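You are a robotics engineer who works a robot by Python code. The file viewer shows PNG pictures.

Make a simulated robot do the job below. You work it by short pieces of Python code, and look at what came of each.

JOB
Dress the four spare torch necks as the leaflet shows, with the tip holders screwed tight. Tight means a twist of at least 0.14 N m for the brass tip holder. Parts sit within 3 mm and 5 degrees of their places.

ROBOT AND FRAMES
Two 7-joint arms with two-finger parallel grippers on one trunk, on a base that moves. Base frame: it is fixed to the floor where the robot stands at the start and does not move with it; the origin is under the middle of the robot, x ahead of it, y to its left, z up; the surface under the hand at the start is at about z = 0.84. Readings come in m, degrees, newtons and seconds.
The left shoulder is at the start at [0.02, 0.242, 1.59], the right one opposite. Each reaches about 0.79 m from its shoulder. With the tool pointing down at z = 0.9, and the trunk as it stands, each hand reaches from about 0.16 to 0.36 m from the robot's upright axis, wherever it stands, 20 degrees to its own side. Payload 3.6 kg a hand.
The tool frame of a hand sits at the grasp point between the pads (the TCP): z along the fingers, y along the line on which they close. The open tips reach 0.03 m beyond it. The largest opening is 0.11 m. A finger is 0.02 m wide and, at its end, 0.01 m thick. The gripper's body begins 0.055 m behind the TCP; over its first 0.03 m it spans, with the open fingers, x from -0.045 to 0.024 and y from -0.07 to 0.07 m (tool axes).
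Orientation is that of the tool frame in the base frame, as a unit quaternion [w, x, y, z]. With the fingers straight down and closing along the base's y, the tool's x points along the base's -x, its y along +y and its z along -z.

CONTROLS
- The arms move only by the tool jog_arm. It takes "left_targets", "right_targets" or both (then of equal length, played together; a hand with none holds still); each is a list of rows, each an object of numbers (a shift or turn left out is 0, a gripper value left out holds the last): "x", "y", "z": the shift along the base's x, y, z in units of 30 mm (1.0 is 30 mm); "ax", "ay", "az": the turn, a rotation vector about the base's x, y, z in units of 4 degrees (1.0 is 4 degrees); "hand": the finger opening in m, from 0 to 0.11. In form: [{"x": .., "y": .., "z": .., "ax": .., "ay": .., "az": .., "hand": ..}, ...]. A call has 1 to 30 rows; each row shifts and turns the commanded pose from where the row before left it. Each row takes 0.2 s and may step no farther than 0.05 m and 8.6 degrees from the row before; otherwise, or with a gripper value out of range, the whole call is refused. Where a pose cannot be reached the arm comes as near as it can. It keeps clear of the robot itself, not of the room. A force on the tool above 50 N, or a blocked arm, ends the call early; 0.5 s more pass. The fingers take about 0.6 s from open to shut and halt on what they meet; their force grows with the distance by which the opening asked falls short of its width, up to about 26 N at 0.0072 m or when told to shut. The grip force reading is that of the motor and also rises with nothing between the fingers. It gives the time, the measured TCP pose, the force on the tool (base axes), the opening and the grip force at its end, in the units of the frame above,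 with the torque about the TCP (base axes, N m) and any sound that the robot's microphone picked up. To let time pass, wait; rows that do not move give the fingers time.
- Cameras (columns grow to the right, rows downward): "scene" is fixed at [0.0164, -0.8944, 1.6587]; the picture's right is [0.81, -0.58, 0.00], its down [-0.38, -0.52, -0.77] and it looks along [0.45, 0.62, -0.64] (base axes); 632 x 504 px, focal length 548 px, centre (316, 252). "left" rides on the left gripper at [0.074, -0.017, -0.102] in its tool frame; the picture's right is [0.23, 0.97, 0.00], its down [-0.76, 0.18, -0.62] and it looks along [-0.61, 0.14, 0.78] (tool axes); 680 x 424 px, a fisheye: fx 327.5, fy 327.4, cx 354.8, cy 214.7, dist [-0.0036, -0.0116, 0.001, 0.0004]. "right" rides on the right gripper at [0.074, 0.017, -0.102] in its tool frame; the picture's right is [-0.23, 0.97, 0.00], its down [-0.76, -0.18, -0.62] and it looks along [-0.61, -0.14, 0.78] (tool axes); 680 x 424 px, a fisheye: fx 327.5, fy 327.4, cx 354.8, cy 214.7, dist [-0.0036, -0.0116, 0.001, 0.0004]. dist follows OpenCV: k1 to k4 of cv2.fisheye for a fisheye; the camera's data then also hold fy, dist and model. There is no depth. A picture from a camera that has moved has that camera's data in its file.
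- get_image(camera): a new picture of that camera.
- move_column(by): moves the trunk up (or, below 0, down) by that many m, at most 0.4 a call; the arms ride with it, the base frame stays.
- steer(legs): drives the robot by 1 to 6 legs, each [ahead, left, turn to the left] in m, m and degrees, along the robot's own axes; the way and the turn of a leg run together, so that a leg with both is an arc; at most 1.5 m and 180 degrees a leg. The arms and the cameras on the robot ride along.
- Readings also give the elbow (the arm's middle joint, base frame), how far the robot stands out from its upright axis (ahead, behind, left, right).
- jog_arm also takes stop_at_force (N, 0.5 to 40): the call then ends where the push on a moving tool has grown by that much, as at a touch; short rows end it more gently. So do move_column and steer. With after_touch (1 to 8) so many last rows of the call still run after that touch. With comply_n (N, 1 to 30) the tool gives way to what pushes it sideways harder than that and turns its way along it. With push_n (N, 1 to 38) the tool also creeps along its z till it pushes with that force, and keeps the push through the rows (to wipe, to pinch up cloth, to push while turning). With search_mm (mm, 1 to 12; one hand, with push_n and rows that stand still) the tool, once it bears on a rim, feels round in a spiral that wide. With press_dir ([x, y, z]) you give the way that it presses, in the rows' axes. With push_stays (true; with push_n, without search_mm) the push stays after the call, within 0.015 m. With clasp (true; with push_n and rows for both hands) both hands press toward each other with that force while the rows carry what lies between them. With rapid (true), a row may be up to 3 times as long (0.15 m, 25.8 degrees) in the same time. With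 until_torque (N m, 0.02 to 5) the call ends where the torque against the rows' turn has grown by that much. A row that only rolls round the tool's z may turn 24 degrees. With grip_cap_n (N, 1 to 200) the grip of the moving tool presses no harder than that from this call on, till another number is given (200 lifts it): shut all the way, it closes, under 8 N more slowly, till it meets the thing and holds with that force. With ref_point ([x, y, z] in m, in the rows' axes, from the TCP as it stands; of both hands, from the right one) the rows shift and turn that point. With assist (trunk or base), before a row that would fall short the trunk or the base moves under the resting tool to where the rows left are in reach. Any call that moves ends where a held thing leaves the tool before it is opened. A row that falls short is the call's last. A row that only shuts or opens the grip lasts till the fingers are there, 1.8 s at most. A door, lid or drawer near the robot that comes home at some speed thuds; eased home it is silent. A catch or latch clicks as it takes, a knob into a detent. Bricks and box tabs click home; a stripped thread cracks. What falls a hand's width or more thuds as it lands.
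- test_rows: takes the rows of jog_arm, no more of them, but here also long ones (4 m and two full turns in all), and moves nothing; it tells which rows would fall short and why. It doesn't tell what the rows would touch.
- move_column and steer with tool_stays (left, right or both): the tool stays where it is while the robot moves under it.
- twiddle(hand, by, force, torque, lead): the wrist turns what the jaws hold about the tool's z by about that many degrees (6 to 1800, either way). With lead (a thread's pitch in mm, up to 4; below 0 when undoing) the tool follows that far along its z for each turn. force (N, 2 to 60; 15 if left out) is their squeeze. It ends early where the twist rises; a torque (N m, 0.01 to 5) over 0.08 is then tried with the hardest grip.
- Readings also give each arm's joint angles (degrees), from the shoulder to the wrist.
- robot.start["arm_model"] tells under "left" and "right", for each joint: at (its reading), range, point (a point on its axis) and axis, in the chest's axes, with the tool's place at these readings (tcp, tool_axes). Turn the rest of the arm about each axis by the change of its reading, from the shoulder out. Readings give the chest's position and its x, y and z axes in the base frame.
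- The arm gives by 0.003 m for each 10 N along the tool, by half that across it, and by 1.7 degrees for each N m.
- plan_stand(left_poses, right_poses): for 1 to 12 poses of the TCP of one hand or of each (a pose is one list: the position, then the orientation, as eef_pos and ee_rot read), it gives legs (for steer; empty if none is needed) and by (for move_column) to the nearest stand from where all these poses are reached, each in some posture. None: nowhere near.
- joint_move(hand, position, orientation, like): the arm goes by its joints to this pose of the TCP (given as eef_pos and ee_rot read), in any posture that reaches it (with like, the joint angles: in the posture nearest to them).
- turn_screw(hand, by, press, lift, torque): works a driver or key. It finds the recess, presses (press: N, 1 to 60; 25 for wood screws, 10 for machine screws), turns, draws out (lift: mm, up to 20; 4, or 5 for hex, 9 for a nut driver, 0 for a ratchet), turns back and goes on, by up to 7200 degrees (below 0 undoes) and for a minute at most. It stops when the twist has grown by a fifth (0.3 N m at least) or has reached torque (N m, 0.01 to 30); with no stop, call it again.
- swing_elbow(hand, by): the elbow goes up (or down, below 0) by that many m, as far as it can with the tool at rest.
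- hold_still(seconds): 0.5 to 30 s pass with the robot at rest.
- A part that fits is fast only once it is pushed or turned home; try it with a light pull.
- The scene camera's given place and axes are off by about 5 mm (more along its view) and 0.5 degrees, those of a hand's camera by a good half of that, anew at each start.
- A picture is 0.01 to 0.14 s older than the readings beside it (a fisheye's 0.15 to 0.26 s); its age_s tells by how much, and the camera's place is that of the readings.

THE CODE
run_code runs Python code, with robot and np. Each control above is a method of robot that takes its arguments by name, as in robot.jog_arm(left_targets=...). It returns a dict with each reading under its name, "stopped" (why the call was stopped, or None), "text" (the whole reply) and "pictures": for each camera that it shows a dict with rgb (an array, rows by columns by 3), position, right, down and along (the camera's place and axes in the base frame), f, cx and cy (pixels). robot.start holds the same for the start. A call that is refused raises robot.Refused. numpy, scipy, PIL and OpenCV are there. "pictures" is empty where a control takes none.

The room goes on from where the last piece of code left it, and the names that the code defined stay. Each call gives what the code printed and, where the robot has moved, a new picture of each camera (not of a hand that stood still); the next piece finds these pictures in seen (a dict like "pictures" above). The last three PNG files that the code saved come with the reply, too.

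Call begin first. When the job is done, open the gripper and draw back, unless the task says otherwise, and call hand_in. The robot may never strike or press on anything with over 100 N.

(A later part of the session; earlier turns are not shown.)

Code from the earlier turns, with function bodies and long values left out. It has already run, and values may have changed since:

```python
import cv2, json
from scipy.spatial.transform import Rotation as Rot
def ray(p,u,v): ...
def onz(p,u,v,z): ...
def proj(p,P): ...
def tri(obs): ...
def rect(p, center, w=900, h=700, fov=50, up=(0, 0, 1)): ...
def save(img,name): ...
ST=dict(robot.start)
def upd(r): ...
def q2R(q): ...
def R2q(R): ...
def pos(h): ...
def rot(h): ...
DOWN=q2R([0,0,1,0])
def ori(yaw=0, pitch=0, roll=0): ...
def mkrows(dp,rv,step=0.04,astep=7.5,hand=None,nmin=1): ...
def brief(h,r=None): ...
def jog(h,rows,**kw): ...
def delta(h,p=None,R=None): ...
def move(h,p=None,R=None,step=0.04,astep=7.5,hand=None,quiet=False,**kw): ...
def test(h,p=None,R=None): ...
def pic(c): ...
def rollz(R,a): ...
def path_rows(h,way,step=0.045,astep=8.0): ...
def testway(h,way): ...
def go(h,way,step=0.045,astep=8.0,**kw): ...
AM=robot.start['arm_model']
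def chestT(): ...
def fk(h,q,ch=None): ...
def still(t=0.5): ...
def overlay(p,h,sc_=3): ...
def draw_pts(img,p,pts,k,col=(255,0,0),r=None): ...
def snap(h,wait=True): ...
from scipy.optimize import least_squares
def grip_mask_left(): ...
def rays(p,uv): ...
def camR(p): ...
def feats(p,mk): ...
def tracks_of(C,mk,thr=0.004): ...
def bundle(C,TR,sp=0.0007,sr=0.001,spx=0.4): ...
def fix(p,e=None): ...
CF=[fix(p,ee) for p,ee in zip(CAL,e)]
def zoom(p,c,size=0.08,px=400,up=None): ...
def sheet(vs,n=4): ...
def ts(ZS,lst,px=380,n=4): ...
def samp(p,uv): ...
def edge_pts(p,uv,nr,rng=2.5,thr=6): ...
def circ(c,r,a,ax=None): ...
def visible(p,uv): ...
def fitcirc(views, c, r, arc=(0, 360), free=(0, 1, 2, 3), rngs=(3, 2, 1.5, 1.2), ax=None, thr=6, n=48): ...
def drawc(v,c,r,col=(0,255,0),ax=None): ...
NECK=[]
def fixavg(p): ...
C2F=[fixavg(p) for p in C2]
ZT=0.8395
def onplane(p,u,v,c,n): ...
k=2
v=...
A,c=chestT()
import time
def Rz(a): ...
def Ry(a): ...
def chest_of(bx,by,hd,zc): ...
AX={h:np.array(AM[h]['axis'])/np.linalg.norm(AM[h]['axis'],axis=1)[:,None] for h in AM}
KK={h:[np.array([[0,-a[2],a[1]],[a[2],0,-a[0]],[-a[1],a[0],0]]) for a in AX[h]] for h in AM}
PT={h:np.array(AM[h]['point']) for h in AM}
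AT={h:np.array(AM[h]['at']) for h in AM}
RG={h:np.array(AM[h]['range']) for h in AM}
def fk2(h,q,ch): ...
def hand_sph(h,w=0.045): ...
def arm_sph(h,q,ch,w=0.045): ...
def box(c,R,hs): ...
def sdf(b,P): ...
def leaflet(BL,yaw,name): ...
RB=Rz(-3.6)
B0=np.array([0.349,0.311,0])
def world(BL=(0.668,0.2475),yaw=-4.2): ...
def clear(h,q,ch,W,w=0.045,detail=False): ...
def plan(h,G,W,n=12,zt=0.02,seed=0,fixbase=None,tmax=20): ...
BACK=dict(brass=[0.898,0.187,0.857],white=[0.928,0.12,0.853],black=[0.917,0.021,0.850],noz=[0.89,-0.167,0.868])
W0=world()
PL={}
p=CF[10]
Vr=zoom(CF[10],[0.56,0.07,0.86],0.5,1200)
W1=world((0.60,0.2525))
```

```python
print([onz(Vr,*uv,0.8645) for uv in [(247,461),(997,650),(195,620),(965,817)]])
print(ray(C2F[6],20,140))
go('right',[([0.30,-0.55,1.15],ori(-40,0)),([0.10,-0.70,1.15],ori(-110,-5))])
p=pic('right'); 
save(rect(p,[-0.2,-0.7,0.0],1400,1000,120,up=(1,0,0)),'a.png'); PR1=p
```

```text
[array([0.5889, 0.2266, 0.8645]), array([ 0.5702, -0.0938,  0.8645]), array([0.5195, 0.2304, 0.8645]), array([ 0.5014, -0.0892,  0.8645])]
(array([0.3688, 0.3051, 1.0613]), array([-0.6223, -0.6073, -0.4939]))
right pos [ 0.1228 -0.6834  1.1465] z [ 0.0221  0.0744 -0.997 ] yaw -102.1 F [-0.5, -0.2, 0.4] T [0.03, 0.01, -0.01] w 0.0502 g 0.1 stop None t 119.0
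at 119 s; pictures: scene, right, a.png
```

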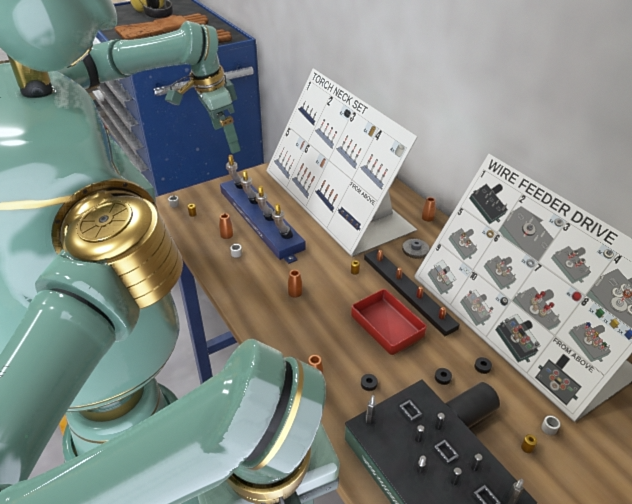

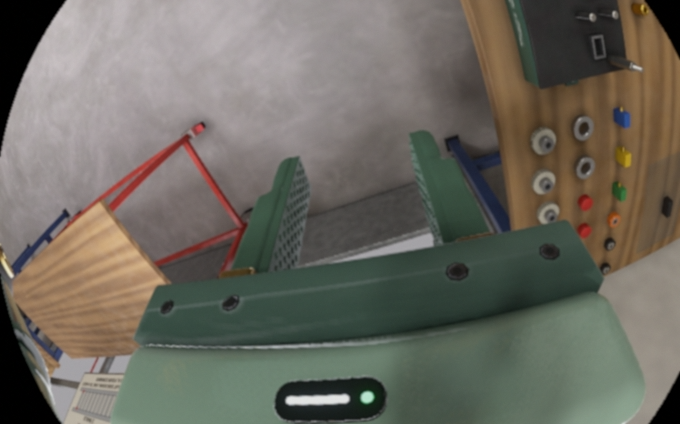

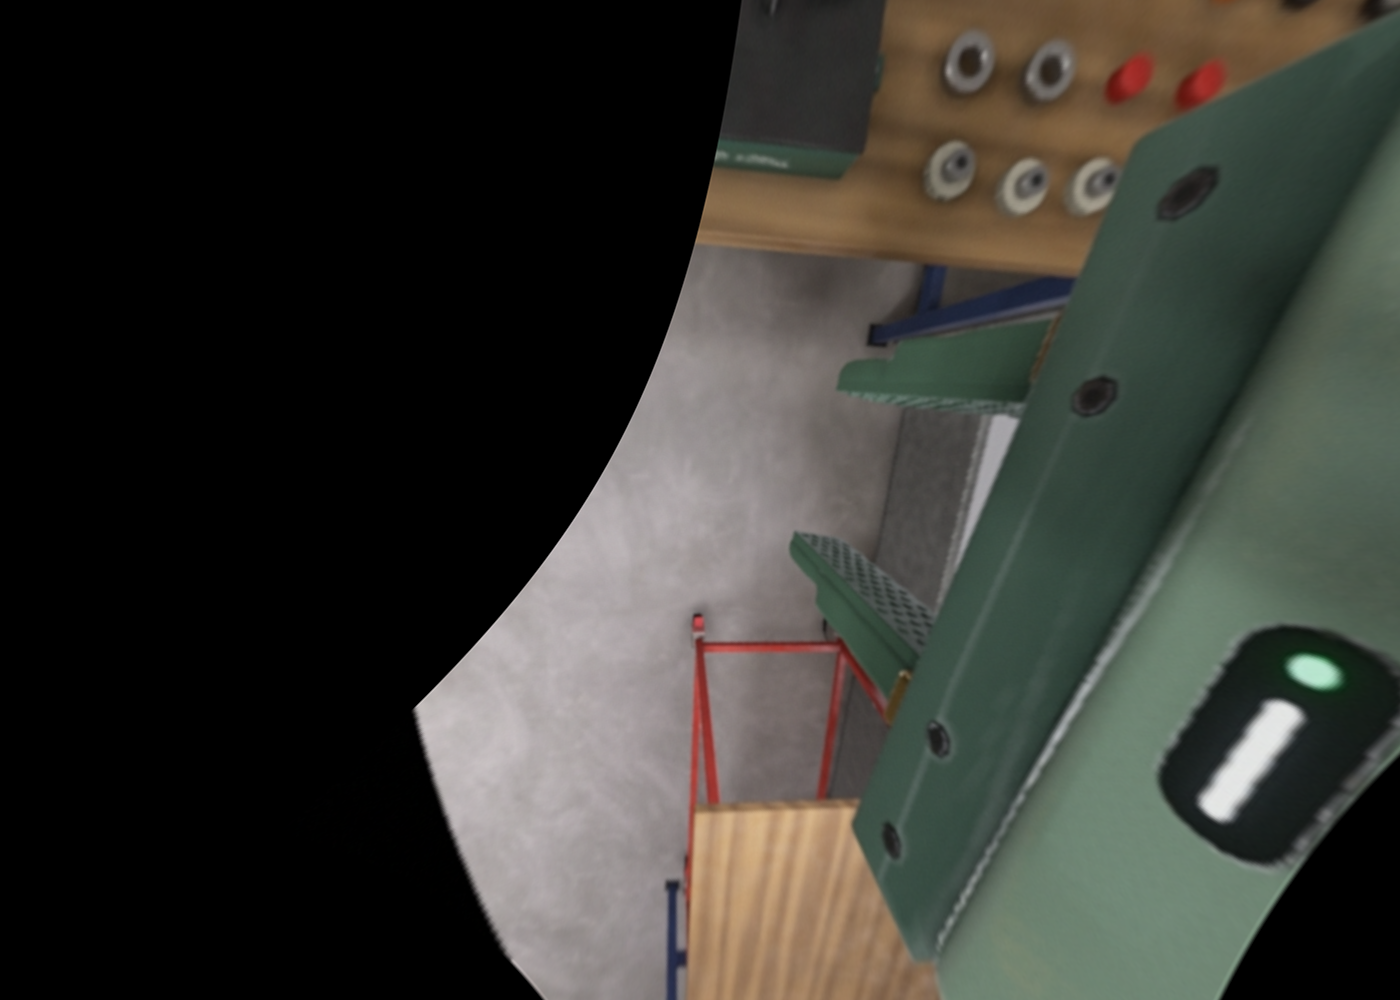

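```python
def leaf_grip(BL,yaw,tilt,along=0.21,depth=0.0,flip=False):
    R=Rz(yaw); Rb=R@Ry(30); o=np.array([BL[0],BL[1],ZT])+R@[0,-along,0.004]
    up=Rb[:,2]; lat=Rb[:,1]; nb=Rb[:,0]
    top=o+up*0.302+nb*0.002
    z=-up*np.cos(np.radians(tilt))+lat*np.sin(np.radians(tilt)); y=nb*(-1 if flip else 1); x=np.cross(y,z)
    return top-up*depth,Rot.from_matrix(np.stack([x,y,z],1))
def ikall(h,p,R,ch,n=14,q0=None,seed=0):
    rs=np.random.RandomState(seed); out=[]; Rm=R.as_matrix()
    for k in range(n):
        qi=np.array(q0,float) if (q0 is not None and k==0) else rs.uniform(RG[h][:,0]+10,RG[h][:,1]-10)
        def res(q):
            p_,R_,J,Z=fk2(h,q,ch); return np.concatenate([(p_-p)*1000,Rot.from_matrix(R_@Rm.T).as_rotvec()*200,(q-qi)*1e-3])
        o=least_squares(res,np.clip(qi,RG[h][:,0]+2.1,RG[h][:,1]-2.1),bounds=(RG[h][:,0]+2,RG[h][:,1]-2),max_nfev=40)
        if np.linalg.norm(o.fun[:6])<1: out.append(o.x)
    return out
ch=chest_of(0.18,-0.01,-78,1.42)
Wn={k:v for k,v in W0.items() if k!='Lboard'}
for tilt in(-35,0,35):
  for flip in(False,True):
    p_,R_=leaf_grip((0.668,0.2475),-4.2,tilt,flip=flip)
    qs=ikall('left',p_,R_,ch,8)
    print(tilt,flip,p_,R_.apply([1,0,0]).round(2),len(qs))
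    for q in qs[:3]: print('   ',q.round(),clear('left',q,ch,Wn,0.03,True),fk2('left',q,ch)[2][3].round(2))
for n in BACK:
    print(n); PL[n+'2']=plan('left',np.array(BACK[n]),W1,n=8,tmax=6,fixbase=[0.18,-0.01,-78,1.35])
```

```text
-35 False [0.8049 0.0269 1.104 ] [-0.23  0.84 -0.5 ] 6
    [ 67.  53. 126.  74.  28. 157. -28.] (np.float64(0.0202), 'wall', 48) [ 0.71 -0.08  1.33]
    [ 113.  131. -123.   74.  -88.  103.   80.] (np.float64(0.0202), 'wall', 48) [0.64 0.23 1.34]
    [  -3.  105.  -91.   74. -123.  -87.  -94.] (np.float64(0.0202), 'wall', 48) [0.73 0.07 1.47]
-35 True [0.8049 0.0269 1.104 ] [ 0.23 -0.84  0.5 ] 5
    [ -46.   41.   66.   74. -125.  128. -106.] (np.float64(0.0202), 'wall', 48) [0.61 0.2  1.26]
    [ 110.  130. -124.   74.  -84.  101. -100.] (np.float64(0.0202), 'wall', 48) [0.64 0.22 1.35]
    [  21.  105. -105.   74.   -3.   84. -137.] (np.float64(0.0202), 'wall', 48) [0.72 0.1  1.47]
0 False [0.8049 0.0269 1.104 ] [0.07 1.   0.  ] 6
    [ 64.  36. 107.  79.  39. 136.  -9.] (np.float64(0.0041), 'wall', 48) [ 0.67 -0.15  1.3 ]
    [  70.  110. -111.   79.  -82.   93.   90.] (np.float64(0.0041), 'wall', 48) [0.7  0.15 1.44]
    [ -48.  119.  -56.   79. -142.  -74.  -86.] (np.float64(0.0041), 'wall', 48) [ 0.72 -0.04  1.49]
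0 True [0.8049 0.0269 1.104 ] [-0.07 -1.   -0.  ] 5
    [ -56.   57.   55.   79. -136.  132. -101.] (np.float64(0.0041), 'wall', 48) [0.67 0.18 1.33]
    [ 43. 107. -96.  79. 162. -84. 136.] (np.float64(0.0041), 'wall', 48) [0.71 0.12 1.47]
    [ 11. 108. -78.  79. -49.  76. -99.] (np.float64(0.0041), 'wall', 48) [0.72 0.08 1.49]
35 False [0.8049 0.0269 1.104 ] [0.35 0.8  0.5 ] 4
    [ 42.  20.  86.  80.  40. 140.  -5.] (np.float64(0.0224), 'wall', 48) [ 0.59 -0.15  1.21]
    [ 64.  22. 104.  80.  37. 106.  18.] (np.float64(0.0224), 'wall', 48) [ 0.61 -0.2   1.28]
    [  48.   20.   90.   80.  -45. -130.  -85.] (np.float64(0.0224), 'wall', 48) [ 0.6  -0.16  1.22]
35 True [0.8049 0.0269 1.104 ] [-0.35 -0.8  -0.5 ] 4
    [ -63.   77.   37.   80. -143.  136.  -97.] (np.float64(0.0224), 'wall', 48) [0.72 0.11 1.37]
    [-43. 113. -32.  80. 159. -83. 144.] (np.float64(0.0224), 'wall', 48) [ 0.73 -0.02  1.48]
    [-12. 101. -43.  80. -96. 100. -81.] (np.float64(0.0224), 'wall', 48) [0.73 0.04 1.45]
brass
 cost 0.11 (np.float64(0.0293), 'Lrib01', 46) err 0.0001 base [  0.18  -0.01 -78.     1.35] q [ -9.  84. -97.  53.  33.  35. 120.] z [ 0.11 -0.01 -0.99] x [-0.99  0.06 -0.11]
 cost 0.11 (np.float64(0.0293), 'Lrib01', 46) err 0.0001 base [  0.18  -0.01 -78.     1.35] q [  -4.   83. -103.   53. -127.  -36.  -42.] z [ 0.11 -0.01 -0.99] x [-0.99  0.06 -0.11]
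 cost 0.29 (np.float64(0.0246), 'wall', 42) err 0.0003 base [  0.18  -0.01 -78.     1.35] q [-13.  88. -84.  67.  13.   6.  12.] z [ 0.24  0.19 -0.95] x [0.74 0.6  0.31]
 tried 8
white
 cost 0.73 (np.float64(0.0224), 'Lboard', 54) err 0.0010 base [  0.18  -0.01 -78.     1.35] q [   8.   87. -102.   67.  -74.  -14. -111.] z [ 0.39 -0.03 -0.92] x [-0.92  0.06 -0.39]
 cost 0.74 (np.float64(0.0223), 'Lboard', 54) err 0.0010 base [  0.18  -0.01 -78.     1.35] q [ -1.  87. -93.  67. 100.  14.  61.] z [ 0.39 -0.02 -0.92] x [-0.92  0.06 -0.39]
 cost 0.74 (np.float64(0.0223), 'Lboard', 54) err 0.0010 base [  0.18  -0.01 -78.     1.35] q [   1.   87.  -95.   67.  -74.  -14. -111.] z [ 0.39 -0.03 -0.92] x [-0.92  0.06 -0.39]
 tried 8
black
 cost 0.39 (np.float64(0.0252), 'Lboard', 55) err 0.0006 base [  0.18  -0.01 -78.     1.35] q [  24.   88. -100.   74. -144.   10.  -59.] z [ 0.37 -0.02 -0.93] x [-0.93  0.06 -0.37]
 cost 0.40 (np.float64(0.025), 'wall', 38) err 0.0006 base [  0.18  -0.01 -78.     1.35] q [  8.  88. -83.  74.  46. -10. 120.] z [ 0.36 -0.02 -0.93] x [-0.93  0.06 -0.37]
 cost 0.44 (np.float64(0.0243), 'wall', 14) err 0.0008 base [  0.18  -0.01 -78.     1.35] q [  10.   88.  -85.   73. -134.   10.  -69.] z [ 0.36 -0.02 -0.93] x [-0.93  0.06 -0.36]
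 tried 8
noz
 cost 0.10 (np.float64(0.0312), 'Lboard', 54) err 0.0000 base [  0.18  -0.01 -78.     1.35] q [  45.   78.  -91.   72. -119.   43. -107.] z [ 0.28 -0.02 -0.96] x [-0.96  0.06 -0.29]
 cost 0.11 (np.float64(0.0294), 'Lboard', 54) err 0.0001 base [  0.18  -0.01 -78.     1.35] q [  30.   78.  -72.   71. -121.   47. -112.] z [ 0.27 -0.02 -0.96] x [-0.96  0.06 -0.27]
 cost 0.11 (np.float64(0.0292), 'Lboard', 54) err 0.0001 base [  0.18  -0.01 -78.     1.35] q [ 28.  78. -70.  71.  84. -47.  92.] z [ 0.27 -0.02 -0.96] x [-0.96  0.06 -0.27]
 tried 8
at 119 s; pictures: none, as the robot has not moved
```

```python
go('right',[([0.28,-0.55,1.12],ori(-40,0)),([0.36,-0.42,1.05],ori(0,0))])
r=upd(robot.move_column(by=0.15)); print(r['stopped'],ST['chest position'],ST['left_eef_pos'],ST['right_eef_pos'])
def base(): return np.array(ST['robot x, y, heading'],float)
def drive(x=None,y=None,hd=None,**kw):
    b=base(); x=b[0] if x is None else x; y=b[1] if y is None else y; hd=b[2] if hd is None else hd
    d=Rz(-b[2])@[x-b[0],y-b[1],0]; legs=[]
    if np.hypot(d[0],d[1])>0.002: legs.append([float(d[0]),float(d[1]),0.0])
    if abs(hd-b[2])>0.5: legs.append([0.0,0.0,float(hd-b[2])])
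    r=upd(robot.steer(legs=legs,**kw)); print('base',ST['robot x, y, heading'],r['stopped'],ST['stands out'],'chest',ST['chest position']); return r
r=drive(0.10,-0.02,-78)
print(r['text'])
```

```text
right pos [ 0.2184 -0.6033  1.1338] z [-0.0112  0.0308 -0.9995] yaw -64.8 F [-0.4, -0.1, 0.4] T [-0.01, -0.02, 0.0] w 0.0502 g 0.1 stop None t 120.4
None [0.0762, -0.1534, 1.4202] [0.4998, 0.1201, 1.2301] [0.2169, -0.6042, 1.284]
base [0.1031, -0.0239, -76.3] None [0.466, 0.32, 0.566, 0.522] chest [0.1041, -0.0251, 1.4206]
clock: 127.3
left_eef_pos: [0.4708, -0.3723, 1.2313]
left_ee_rot: [0.062, 0.681, 0.727, -0.06]
left_contact_force: [-0.8, 0.8, 0.2]
left_ft_torque: [0.05, -0.02, 0.0]
left_grip_width: 0.1099
left_grasp_force: 0.0
left_joint angles: [77.4, 59.3, -73.4, 115.0, 114.0, -109.5, 79.3]
left_elbow: [0.6337, -0.1021, 1.3862]
right_eef_pos: [-0.3008, -0.2692, 1.2838]
right_ee_rot: [0.0, 0.943, 0.332, 0.017]
right_contact_force: [0.6, 0.8, 0.1]
right_ft_torque: [-0.01, -0.01, 0.03]
right_grip_width: 0.0502
right_grasp_force: 0.1
right_joint angles: [34.0, 145.8, -55.3, 141.6, 136.6, -63.0, 82.0]
right_elbow: [-0.3431, -0.035, 1.6349]
trunk travel left (down, up): [-0.533, 0.23]
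robot x, y, heading: [0.1031, -0.0239, -76.3]
stands out: [0.466, 0.32, 0.566, 0.522]
chest position: [0.1041, -0.0251, 1.4206]
chest axes: [[0.2372, -0.9713, -0.0186], [0.9714, 0.2373, 0.0002], [0.0042, -0.0182, 0.9998]]
at 127 s; pictures: scene, right, left
```

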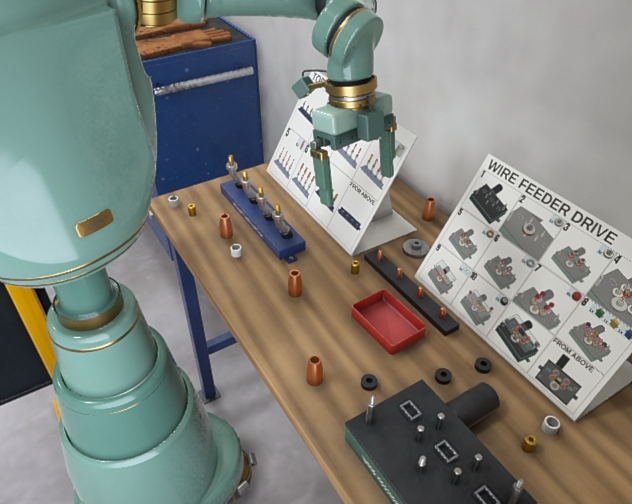

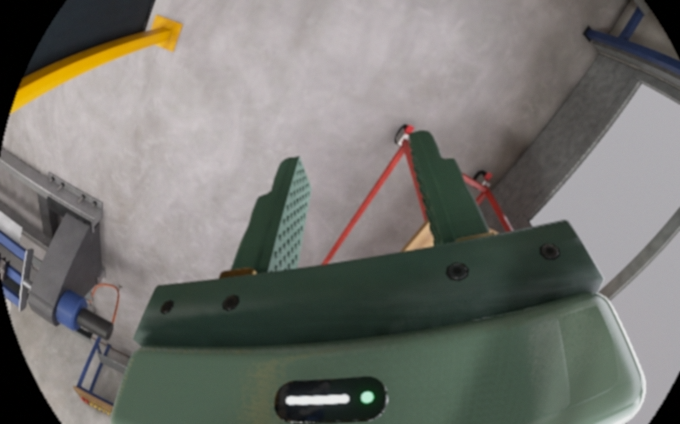

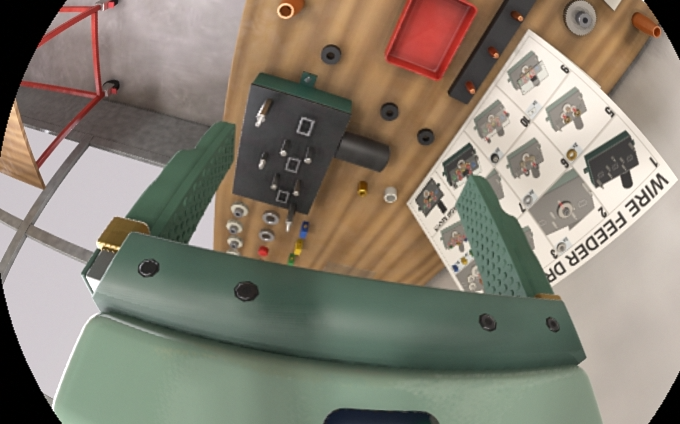

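```python
KEYS=('clock','left_','right_','trunk travel','robot x','stands out','chest ')
def extra(r):
    L_=[l for l in r['text'].split('\n') if l and not l.startswith(KEYS) and 'joints allow' not in l]
    if L_: print('  >>',' | '.join(L_))
def upd(r):
    for k,v in r.items():
        if k not in('pictures',): ST[k]=v
    extra(r); return r
def jmove(h,p,R,like=None):
    kw={} if like is None else dict(like=[float(a) for a in like])
    r=upd(robot.joint_move(hand=h,position=[float(a) for a in p],orientation=[float(a) for a in R2q(R)],**kw)); brief(h); print('  q',ST[h+'_joint angles'],'elbow',ST[h+'_elbow']); return r
b=base(); Rb_=Rot.from_euler('z',b[2],degrees=True)
jmove('right',Rb_.apply([0.32,-0.28,0])+[b[0],b[1],1.08],Rb_*DOWN,[5,20,-10,115,80,-147,73])
p=pic('scene'); k=2
v=dict(p,rgb=cv2.resize(p['rgb'],None,fx=k,fy=k,interpolation=cv2.INTER_CUBIC),f=p['f']*k,cx=p['cx']*k+0.5,cy=p['cy']*k+0.5)
for z,r,col in [(0.86,0.09,(255,0,255)),(0.76,0.12,(0,0,255)),(0.55,0.15,(255,128,0)),(0.35,0.18,(255,0,0))]: drawc(v,[b[0],b[1],z],r,col)
save(cv2.resize(v['rgb'][500:,:600],None,fx=2,fy=2),'a.png')
```

```text
Traceback (most recent call last):
  File "code39", line 14, in <module>
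    jmove('right',Rb_.apply([0.32,-0.28,0])+[b[0],b[1],1.08],Rb_*DOWN,[5,20,-10,115,80,-147,73])
    ~~~~~^^^^^^^^^^^^^^^^^^^^^^^^^^^^^^^^^^^^^^^^^^^^^^^^^^^^^^^^^^^^^^^^^^^^^^^^^^^^^^^^^^^^^^^
  File "code39", line 12, in jmove
    r=upd(robot.joint_move(hand=h,position=[float(a) for a in p],orientation=[float(a) for a in R2q(R)],**kw)); brief(h); print('  q',ST[h+'_joint angles'],'elbow',ST[h+'_elbow']); return r
          ~~~~~~~~~~~~~~~~^^^^^^^^^^^^^^^^^^^^^^^^^^^^^^^^^^^^^^^^^^^^^^^^^^^^^^^^^^^^^^^^^^^^^^^^^^^^^^^^^^^
Refused: it found no way there; nothing moved
at 127 s; pictures: scene
```

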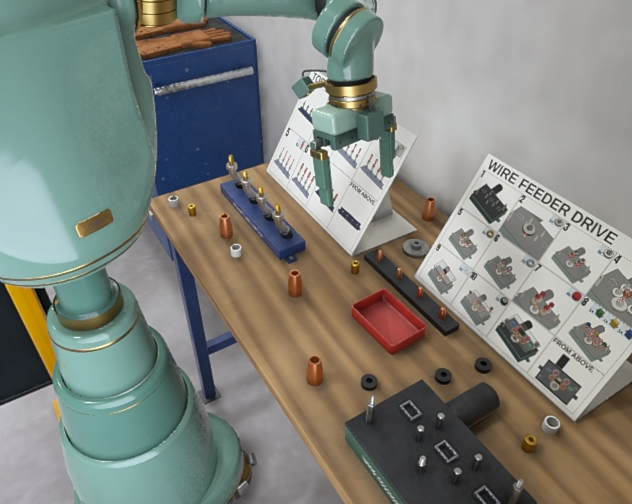

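```python
def rob(p): b=base(); return Rz(b[2])@np.array(p,float)+[b[0],b[1],0]
def robR(R): return Rot.from_euler('z',base()[2],degrees=True)*R
go('right',[(rob([0.25,-0.52,1.10]),robR(ori(-50,0)))]); print(ST['right_joint angles'])
r=upd(robot.swing_elbow(hand='right',by=-0.25)); print(ST['right_joint angles'],ST['right_elbow'])
go('right',[(rob([0.36,-0.32,1.05]),robR(ori(0,0)))]); print(ST['right_joint angles'])
b=base()
p=pic('scene'); k=2
v=dict(p,rgb=cv2.resize(p['rgb'],None,fx=k,fy=k,interpolation=cv2.INTER_CUBIC),f=p['f']*k,cx=p['cx']*k+0.5,cy=p['cy']*k+0.5)
for z,r,col in [(0.86,0.09,(255,0,255)),(0.76,0.12,(0,0,255)),(0.55,0.15,(255,128,0)),(0.35,0.18,(255,0,0))]: drawc(v,[b[0],b[1],z],r,col)
save(cv2.resize(v['rgb'][500:,:600],None,fx=2,fy=2),'a.png')
```

```text
right pos [-0.3409 -0.3906  1.101 ] z [ 0.0036 -0.0071 -1.    ] yaw -126.5 F [-0.1, 0.5, -0.1] T [0.0, 0.02, -0.03] w 0.0502 g 0.1 stop None t 128.8
[20.3, 102.7, -56.0, 112.7, 104.0, -60.6, 81.8]
  >> right hand out of reach, approached as far as the arm can: row 1
[137.0, 113.9, -145.4, 112.7, 102.1, -103.6, 90.4] [-0.4233, -0.1142, 1.3205]
right pos [-0.1229 -0.4497  1.0463] z [ 0.0003 -0.0028 -1.    ] yaw -76.4 F [-0.2, -0.6, -0.8] T [0.01, -0.02, -0.01] w 0.0502 g 0.0 stop None t 133.7
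[87.4, 60.3, -121.8, 110.0, 93.2, -68.1, 73.5]
at 134 s; pictures: scene, right, a.png
```

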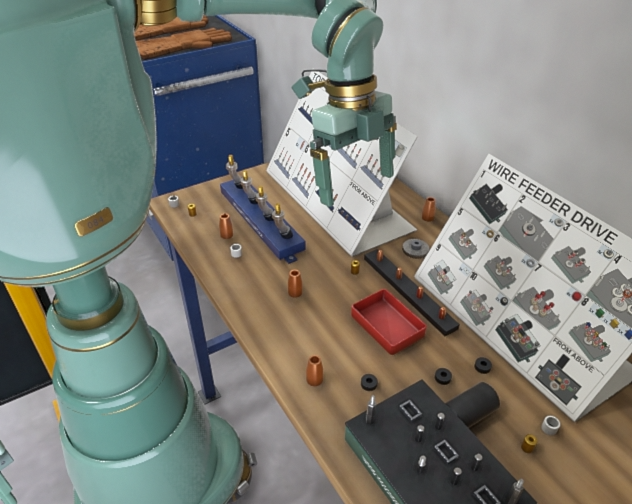

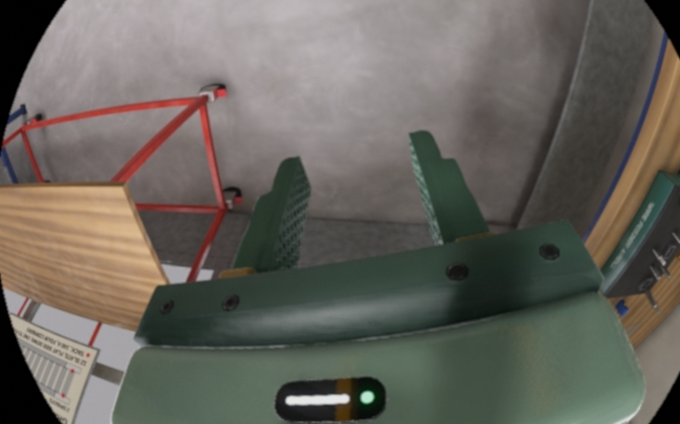

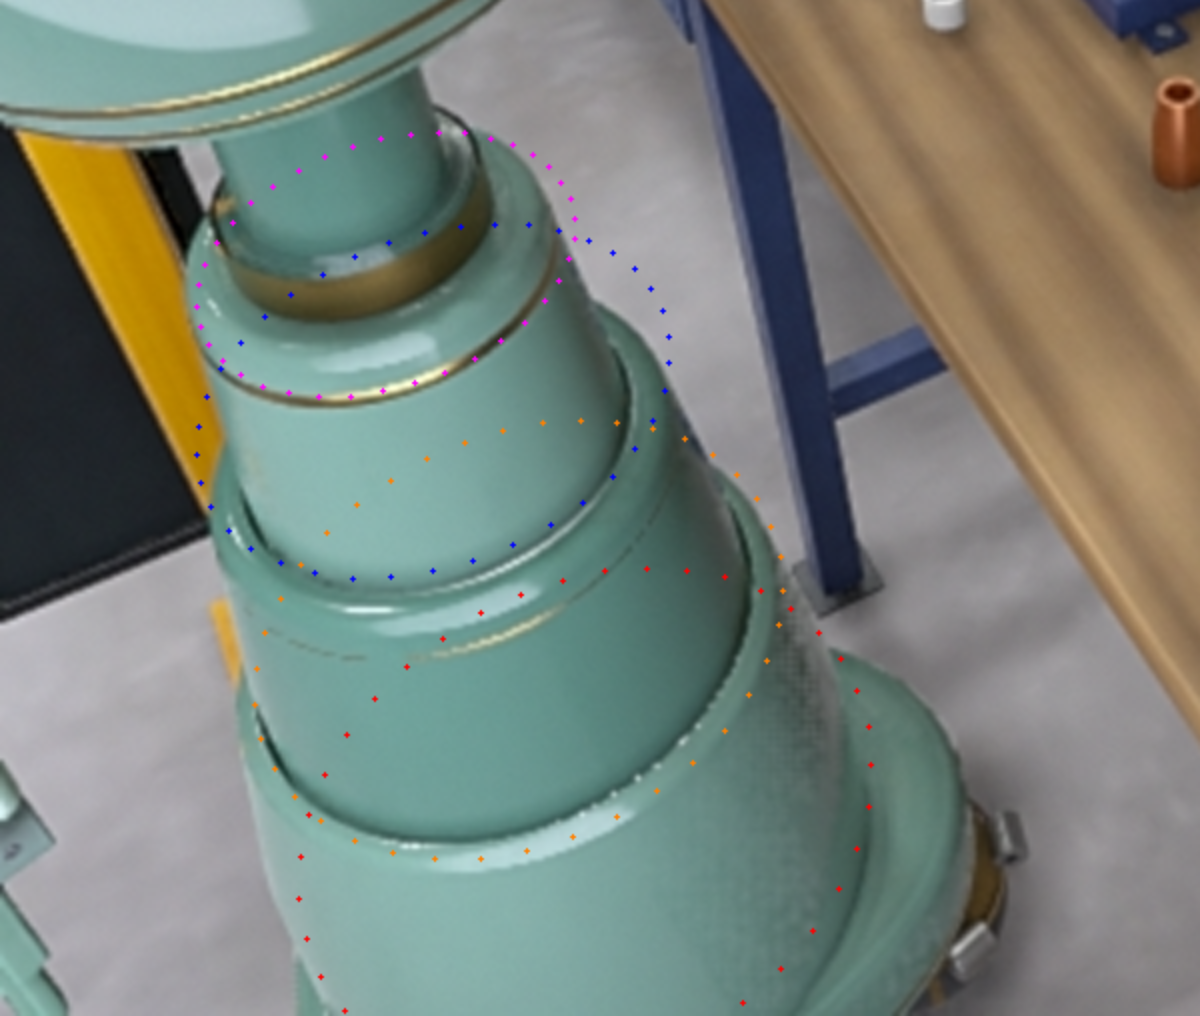

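```python
drive(0.183,-0.02)
def curq(h): return np.array(ST[h+'_joint angles'],float)
def now(h,W,w=None):
    w=ST[h+'_grip_width'] if w is None else w
    print('  q',curq(h),'elbow',ST[h+'_elbow'],'chest z',ST['chest position'][2],'clear',clear(h,curq(h),chestT(),W,w,True))
now('left',W0)
testway('left',[([0.70,-0.1,1.32],ori(-40,20)),([0.80,0.02,1.27],ori(-4,22))])
```

```text
base [0.1807, -0.0175, -76.0] None [0.467, 0.327, 0.569, 0.574] chest [0.185, -0.0224, 1.4221]
  q [  77.8   59.4  -74.3  114.9  113.5 -108.5   78.8] elbow [0.7104, -0.1009, 1.3863] chest z 1.4221 clear (np.float64(0.1758), 'wall', 66)
every row is in reach
at 135 s; pictures: scene, right, left
```

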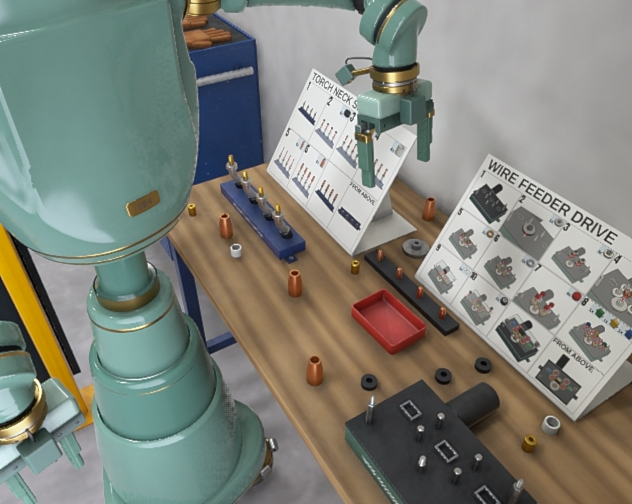

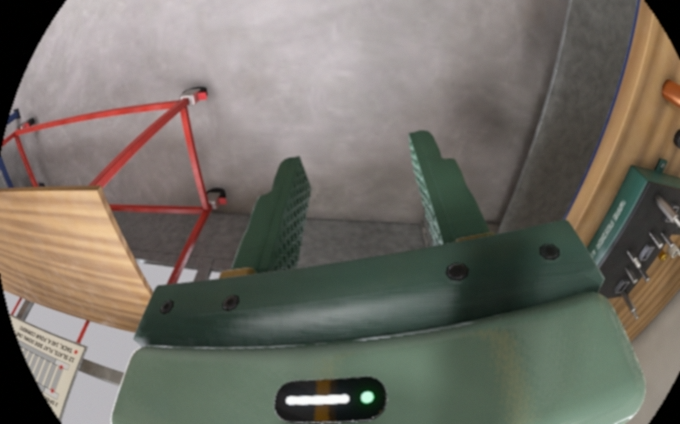

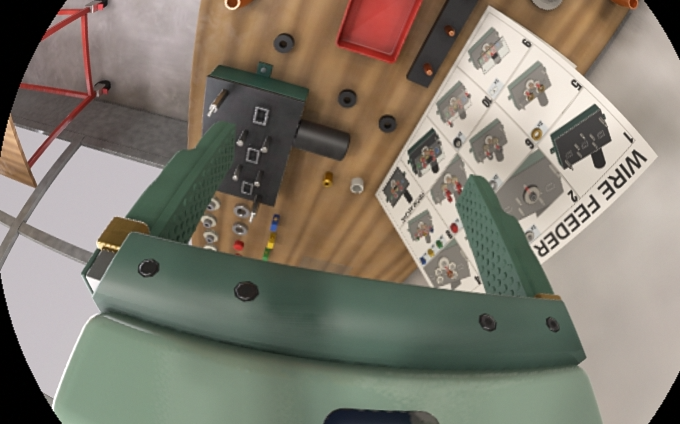

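```python
def gmove(h,p,R,W,chunk=0.09,achunk=20,minc=0.03,verbose=False,**kw):
    p=pos(h) if p is None else np.asarray(p,float); R=rot(h) if R is None else R
    dp,rv=delta(h,p,R); n=int(max(1,np.ceil(np.linalg.norm(dp)/chunk),np.ceil(np.linalg.norm(rv)/achunk)))
    for i in range(n):
        r=jog(h,mkrows(dp/n,rv/n,0.03,6),**kw)
        c=clear(h,curq(h),chestT(),W,ST[h+'_grip_width'],True)
        if verbose: now(h,W)
        if r['stopped'] or c[0]<minc or 'out of reach' in r['text']:
            print('HALT',r['stopped'],c); brief(h); now(h,W); return False
    brief(h); now(h,W); return True
ok=gmove('left',[0.72,-0.10,1.24],ori(-80,8),W0,verbose=True)
ok=ok and gmove('left',[0.81,0.08,1.20],ori(-4,14)*Rot.from_euler('z',86,degrees=True),W0,verbose=True)
B1=fixavg(snap('left'))
```

```text
q [  75.5   74.7  -72.5  124.8  115.  -105.6   74.5] elbow [0.7313, -0.0171, 1.4012] chest z 1.4229 clear (np.float64(0.1617), 'wall', 66)
  q [ 72.6  90.7 -71.3 130.6 115.7 -99.3  63.7] elbow [0.7324, 0.0652, 1.4234] chest z 1.4227 clear (np.float64(0.1542), 'Lboard', 8)
  q [ 71.7 107.5 -73.7 133.4 116.2 -91.4  48.9] elbow [0.7056, 0.1451, 1.4502] chest z 1.4227 clear (np.float64(0.1265), 'Lboard', 8)
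  q [ 76.5 120.9 -80.4 130.8 118.8 -89.4  33.2] elbow [0.6658, 0.2085, 1.4611] chest z 1.4229 clear (np.float64(0.1165), 'Lboard', 8)
left pos [ 0.7171 -0.1013  1.2392] z [ 0.0305 -0.1374 -0.99  ] yaw -79.9 F [0.4, 0.3, 0.3] T [0.02, -0.02, -0.04] w 0.1099 g 0.0 stop None t 139.7
  q [ 76.5 120.9 -80.4 130.8 118.8 -89.4  33.2] elbow [0.6658, 0.2085, 1.4611] chest z 1.4229 clear (np.float64(0.1165), 'Lboard', 8)
  q [ 78.9 129.8 -86.3 129.  114.5 -88.5  19. ] elbow [0.6331, 0.2437, 1.4631] chest z 1.4226 clear (np.float64(0.1089), 'Lboard', 8)
  q [ 83.2 137.5 -92.4 125.5 108.2 -87.2   4.4] elbow [0.5976, 0.2714, 1.4519] chest z 1.4232 clear (np.float64(0.109), 'Lboard', 8)
  q [ 87.5 143.3 -97.1 119.7 101.7 -85.  -10.2] elbow [0.57, 0.2923, 1.4346] chest z 1.4231 clear (np.float64(0.0805), 'Lboard', 0)
left pos [0.8105 0.0791 1.2019] z [ 0.2359 -0.0172 -0.9716] yaw -90.3 F [0.1, -0.7, -0.7] T [0.01, 0.03, 0.01] w 0.1099 g 0.0 stop None t 143.0
  q [ 87.5 143.3 -97.1 119.7 101.7 -85.  -10.2] elbow [0.57, 0.2923, 1.4346] chest z 1.4231 clear (np.float64(0.0805), 'Lboard', 0)
at 143 s; pictures: scene, left
```

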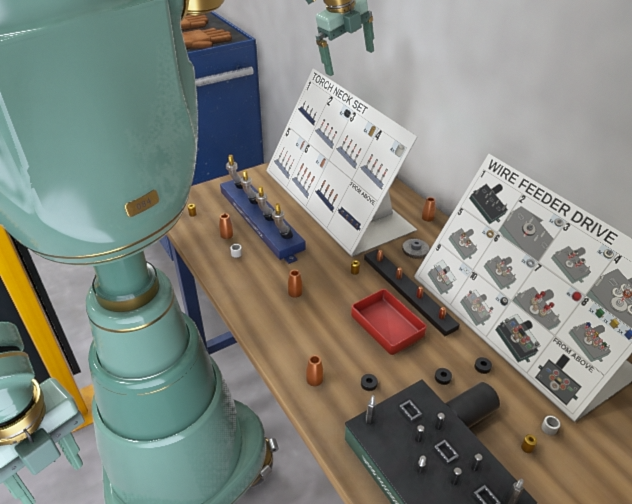

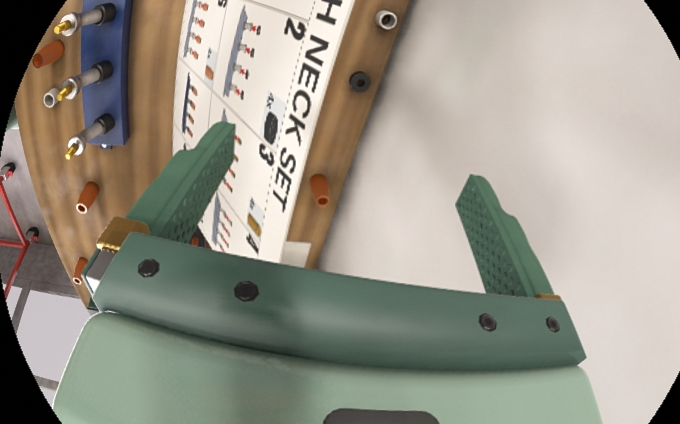

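```python
ok=gmove('left',[0.85,0.12,1.19],ori(-90,0,0)*Rot.from_euler('x',0,degrees=True) if 0 else Rot.from_euler('y',-8,degrees=True)*ori(-90,-8),W0)
B2=fixavg(snap('left'))
testway('left',[([0.85,0.27,1.18],Rot.from_euler('y',-10,degrees=True)*ori(-90,-5))])
ok=gmove('left',[0.85,0.27,1.18],Rot.from_euler('y',-10,degrees=True)*ori(-90,-5),W0)
B3=fixavg(snap('left'))
save(sheet([zoom(B2,[0.87,0.05,0.85],0.45,700,up=(1,0,0)),zoom(B3,[0.87,0.1,0.85],0.45,700,up=(1,0,0))],2),'a.png')
```

```text
left pos [0.8523 0.1179 1.1906] z [ 0.1357  0.1373 -0.9812] yaw -88.8 F [-0.2, 0.1, -0.8] T [-0.01, -0.02, 0.01] w 0.1099 g 0.1 stop None t 144.3
  q [ 82.8 135.7 -97.1 104.5 108.1 -90.9 -15.4] elbow [0.6041, 0.2677, 1.4456] chest z 1.421 clear (np.float64(0.0426), 'wall', 38)
every row is in reach
left pos [0.8499 0.2722 1.1782] z [ 0.1739  0.094  -0.9803] yaw -88.8 F [0.3, 0.6, -0.2] T [-0.01, -0.01, -0.03] w 0.1099 g 0.1 stop None t 147.1
  q [  75.5  146.7 -107.1   90.   113.3  -66.7  -52.1] elbow [0.5554, 0.2934, 1.4826] chest z 1.4231 clear (np.float64(0.057), 'wall', 38)
at 148 s; pictures: scene, left, a.png
```

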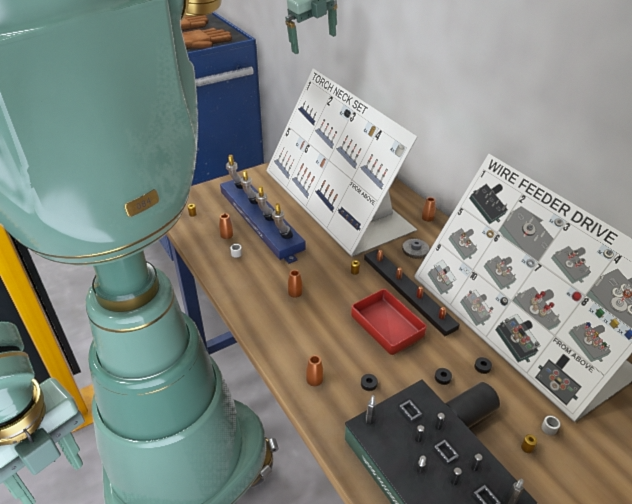

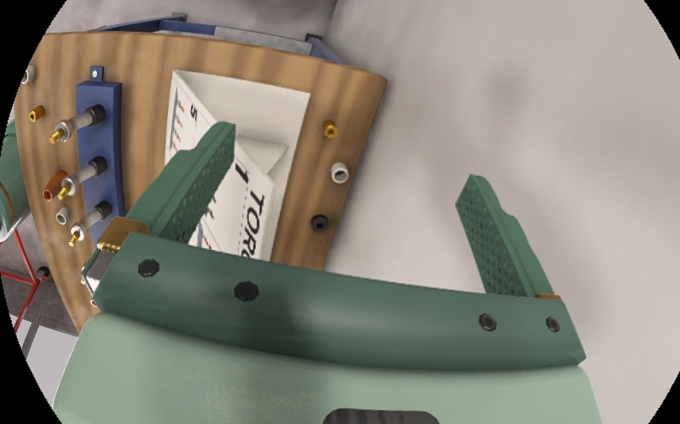

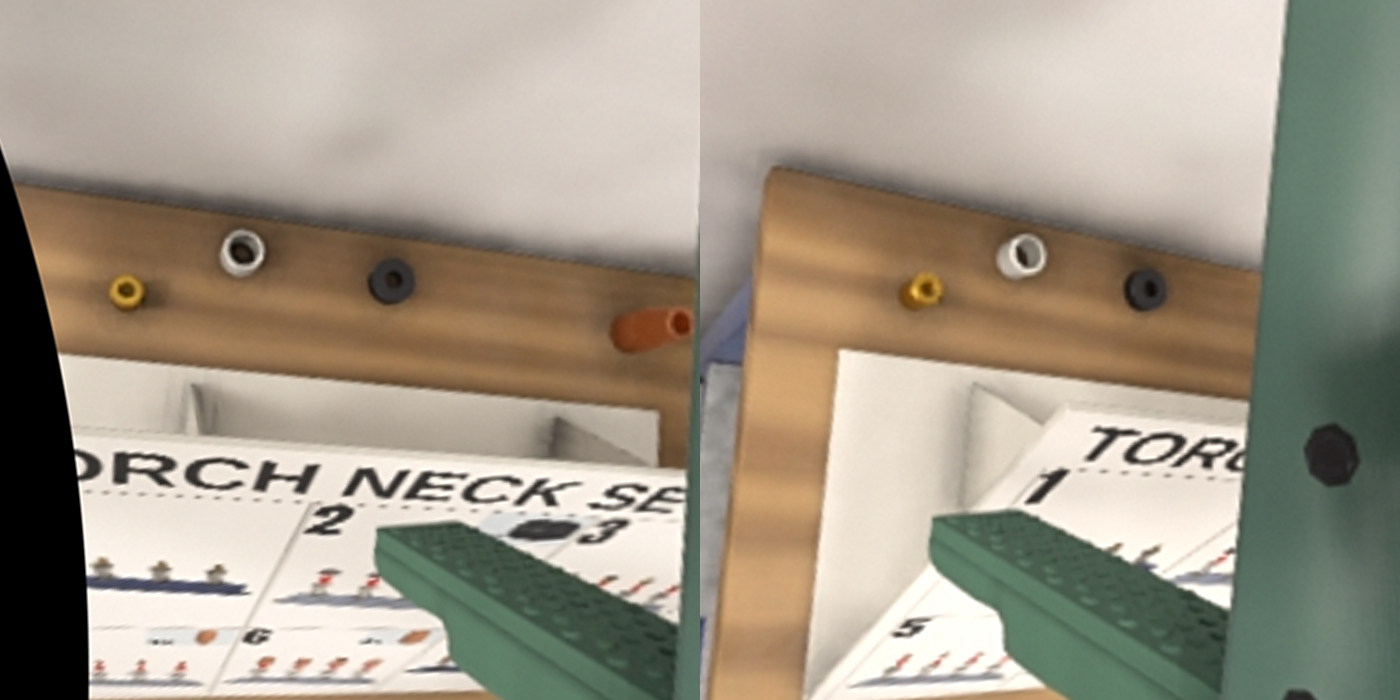

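```python
Z2=zoom(B2,[0.87,0.05,0.85],0.45,700,up=(1,0,0)); Z3=zoom(B3,[0.87,0.1,0.85],0.45,700,up=(1,0,0))
HT=dict(brass=0.026,white=0.020,black=0.012,noz=0.056)
for n,a,b_ in [('brass',(126,290),(227,288)),('white',(242,250),(325,253)),('black',(393,279),(448,287))]:
    print(n,tri([(Z2,*a),(Z3,*b_)]),onz(Z2,*a,ZT+HT[n]),onz(Z3,*b_,ZT+HT[n]))
print('noz',onz(Z2,680,322,ZT+0.056),onz(B1,323,200,ZT+0.056))
print('base back L',onz(Z3,140,349,ZT+0.003),'R',onz(Z2,659,411,ZT+0.003),'BL',onz(B3,174,71,ZT+0.003),'corner',onz(Z3,72,167,ZT),onz(Z2,690,277,ZT),onz(Z2,20,183,ZT))
print('ribs',onz(Z2,195,384,ZT+0.003),onz(Z2,557,417,ZT+0.003),onz(Z3,275,383,ZT+0.003))
print('TL',onz(Z3,365,404,1.105))
for k in range(3):
    c=np.array([*NECK[k],0.939]); print(k,fitcirc([B1,B3],c,0.0135,free=(0,1),rngs=(4,3,2,1.5))[0][:2]-NECK[k])
vs=[drawc(zoom(p,[*NECK[k],0.95],0.07,300),[*NECK[k],0.9635],0.0044) for p in (B1,B3) for k in range(4)]
save(sheet(vs),'a.png')
print('wall/floor',onz(B3,325,35,0),onz(B3,337,2,0))
```

```text
brass (array([0.8996, 0.1884, 0.8636]), [0.00020881345169677405, 0.00020881345169644603]) [0.8991 0.1883 0.8655] [0.8995 0.189  0.8655]
white (array([0.9299, 0.1209, 0.8552]), [0.00026197225465797886, 0.0002619722546579448]) [0.9285 0.1214 0.8595] [0.929  0.1231 0.8595]
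black (array([0.9192, 0.0191, 0.846 ]), [0.00027135975361682773, 0.0002713597536172109]) [0.9177 0.021  0.8515] [0.9182 0.0231 0.8515]
noz [ 0.8904 -0.1657  0.8955] [ 0.8895 -0.1634  0.8955]
base back L [0.8641 0.232  0.8425] R [ 0.8326 -0.1886  0.8425] BL [0.6738 0.244  0.8425] corner [0.9651 0.2723 0.8395] [ 0.9355 -0.2246  0.8395] [0.9652 0.2513 0.8395]
ribs [0.847  0.1467 0.8425] [ 0.8278 -0.1036  0.8425] [0.8476 0.1487 0.8425]
TL [0.8231 0.2352 1.105 ]
0 [ 0.0028 -0.0001]
1 [0.0023 0.0012]
2 [ 0.0015 -0.0002]
wall/floor [0.9682 0.2735 0.    ] [0.9824 0.4111 0.    ]
at 148 s; pictures: a.png
```

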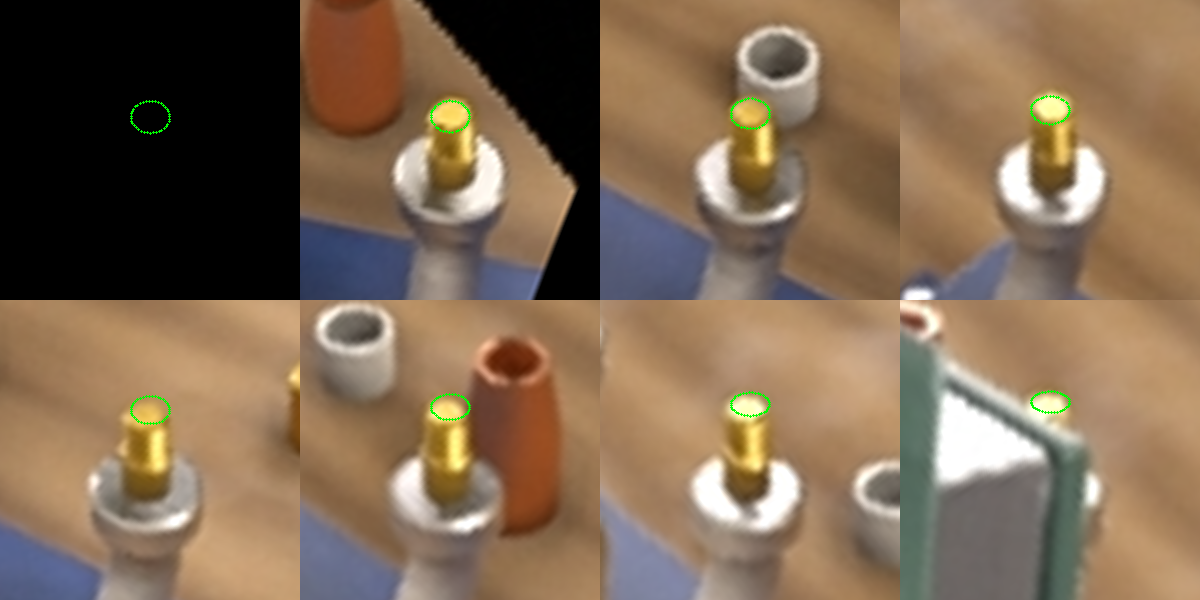

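```python
BACK=dict(brass=[0.8993,0.1885,0.857],white=[0.929,0.122,0.853],black=[0.918,0.0215,0.848],noz=[0.890,-0.165,0.868])
LBL=(0.670,0.2455); LY=-4.3
W0=world(LBL,LY); Wn={k:v for k,v in W0.items() if k!='Lboard'}
pg,Rg=leaf_grip(LBL,LY,-35,depth=-0.002); zg=Rg.apply([0,0,1]); nf=-(Rz(LY)@Ry(30))[:,0]
print(pg,zg,nf,Rg.apply([1,0,0]))
way=[([0.76,0.10,1.22],Rg),(pg-0.055*zg+0.035*nf,Rg),(pg+0.035*nf,Rg),(pg,Rg)]
q=curq('left')
for p_,R_ in way:
    q=ikall('left',np.array(p_),R_,chestT(),1,q)[0]; print(q.round(),clear('left',q,chestT(),W0,0.11,True),clear('left',q,chestT(),Wn,0.11,True))
testway('left',way)
```

```text
[0.8076 0.0246 1.1058] [-0.4514 -0.5413 -0.7094] [-0.8636  0.0649  0.5   ] [-0.2246  0.8383 -0.4967]
Traceback (most recent call last):
  File "code45", line 10, in <module>
    q=ikall('left',np.array(p_),R_,chestT(),1,q)[0]; print(q.round(),clear('left',q,chestT(),W0,0.11,True),clear('left',q,chestT(),Wn,0.11,True))
      ~~~~~~~~~~~~~~~~~~~~~~~~~~~~~~~~~~~~~~~~~~^^^
IndexError: list index out of range
at 148 s; pictures: none, as the robot has not moved
```

```python
def iknear(h,p,R,ch,q0,margin=3):
    Rm=R.as_matrix(); q0=np.array(q0,float); lo=RG[h][:,0]+margin; hi=RG[h][:,1]-margin; q=np.clip(q0,lo+0.1,hi-0.1)
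    for wt in (0.3,0.01):
        qi=q.copy()
        def res(q):
            p_,R_,J,Z=fk2(h,q,ch); return np.concatenate([(p_-p)*1000,Rot.from_matrix(R_@Rm.T).as_rotvec()*200,(q-qi)*wt])
        o=least_squares(res,q,bounds=(lo,hi),max_nfev=200,method='dogbox'); q=o.x
    return q,np.linalg.norm(o.fun[:6])
q=curq('left')
for p_,R_ in way:
    q,er=iknear('left',np.array(p_),R_,chestT(),q); print(q.round(),round(er,2),clear('left',q,chestT(),W0,0.11,True),clear('left',q,chestT(),Wn,0.11,True))
testway('left',way)
```

```text
[ 102.  144.  -99.   92.  161. -119.  -17.] 18.46 (np.float64(0.0646), 'Lboard', 8) (np.float64(0.0739), 'wall', 48)
[ 112.  134. -110.   78.  159. -118.  -22.] 0.0 (np.float64(0.0246), 'wall', 48) (np.float64(0.0246), 'wall', 48)
[ 119.  137. -117.   84.  150. -111.  -22.] 0.0 (np.float64(0.0252), 'Lboard', 11) (np.float64(0.0475), 'wall', 48)
[ 124.  132. -121.   73.  151. -113.  -26.] 0.0 (np.float64(0.0172), 'wall', 48) (np.float64(0.0172), 'wall', 48)
left hand would fall short: row 2 (row 2: joint 5 at its end (1 is at the shoulder); short by 0.014 m and 4.0 degrees; another posture of the arm reaches the last pose; with assist the robot looks for a place from which the rows are in reach)
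at 148 s; pictures: scene
```

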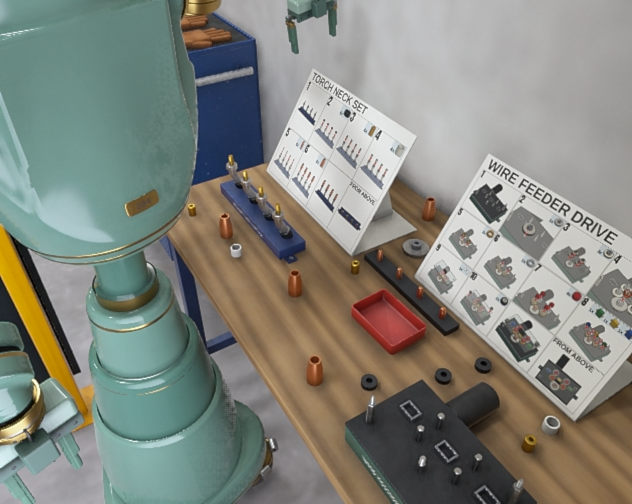

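```python
def manifold(h,p,R,ch,q0,steps=25,ds=8):
    q,er=iknear(h,p,R,ch,q0)
    if er>1: return []
    out=[q]
    for sg in(1,-1):
        qq=q.copy(); prev=None; seq=[]
        for k in range(steps):
            p_,R_,J,Z=fk2(h,qq,ch); Jac=np.vstack([np.cross(Z,p_-J).T,Z.T]); nv=np.linalg.svd(Jac)[2][-1]
            if prev is None: nv=nv*sg*np.sign(nv[0] if abs(nv[0])>1e-6 else 1)
            elif nv@prev<0: nv=-nv
            prev=nv; q2,er=iknear(h,p,R,ch,qq+nv*ds)
            if er>1 or np.linalg.norm(q2-qq)<ds*0.5: break
            qq=q2; seq.append(qq)
        out=out+seq if sg==1 else seq[::-1]+out
    return out
def margin(h,q): return np.minimum(q-RG[h][:,0],RG[h][:,1]-q).min()
b=base()
for zc in(1.42,1.50):
  for tilt in(-35,-28):
    for dx in(0,-0.07):
        pg_,Rg_=leaf_grip((LBL[0]+dx,LBL[1]),LY,tilt)
        ch=chest_of(b[0]+0.002,b[1]-0.003,b[2],zc)
        M=manifold('left',pg_,Rg_,ch,[124,132,-121,73,151,-113,-26],10)
        if not M: print(zc,tilt,dx,'none'); continue
        qb=max(M,key=lambda q:margin('left',q)); print(zc,tilt,dx,len(M),qb.round(),margin('left',qb).round(),fk2('left',qb,ch)[2][3].round(2),clear('left',qb,ch,Wn,0.03,True))
```

```text
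1.42 -35 0 14 [ 124.  133. -121.   74.  151. -113.  -26.] 13.0 [0.63 0.22 1.3 ] (np.float64(0.0182), 'wall', 48)
1.42 -35 -0.07 7 [ 101.  136. -123.   94.  153.  -87.  -40.] 11.0 [0.6  0.26 1.37] (np.float64(0.0881), 'wall', 48)
1.42 -28 0 15 [ 126.  131. -120.   75.  147. -119.  -20.] 16.0 [0.63 0.21 1.3 ] (np.float64(0.0124), 'wall', 48)
1.42 -28 -0.07 11 [ 100.  134. -122.   95.  149.  -89.  -34.] 13.0 [0.61 0.25 1.38] (np.float64(0.0823), 'wall', 48)
1.5 -35 0 12 [ 138.  133. -133.   60.  142. -111.  -36.] 14.0 [0.63 0.19 1.34] (np.float64(0.0182), 'wall', 48)
1.5 -35 -0.07 8 [ 117.  137. -137.   82.  145.  -87.  -44.] 10.0 [0.6  0.24 1.39] (np.float64(0.0881), 'wall', 48)
1.5 -28 0 13 [ 140.  133. -132.   62.  136. -116.  -31.] 14.0 [0.63 0.18 1.34] (np.float64(0.0124), 'wall', 48)
1.5 -28 -0.07 11 [ 118.  135. -136.   84.  140.  -90.  -38.] 11.0 [0.61 0.24 1.39] (np.float64(0.0823), 'wall', 48)
at 148 s; pictures: none, as the robot has not moved
```

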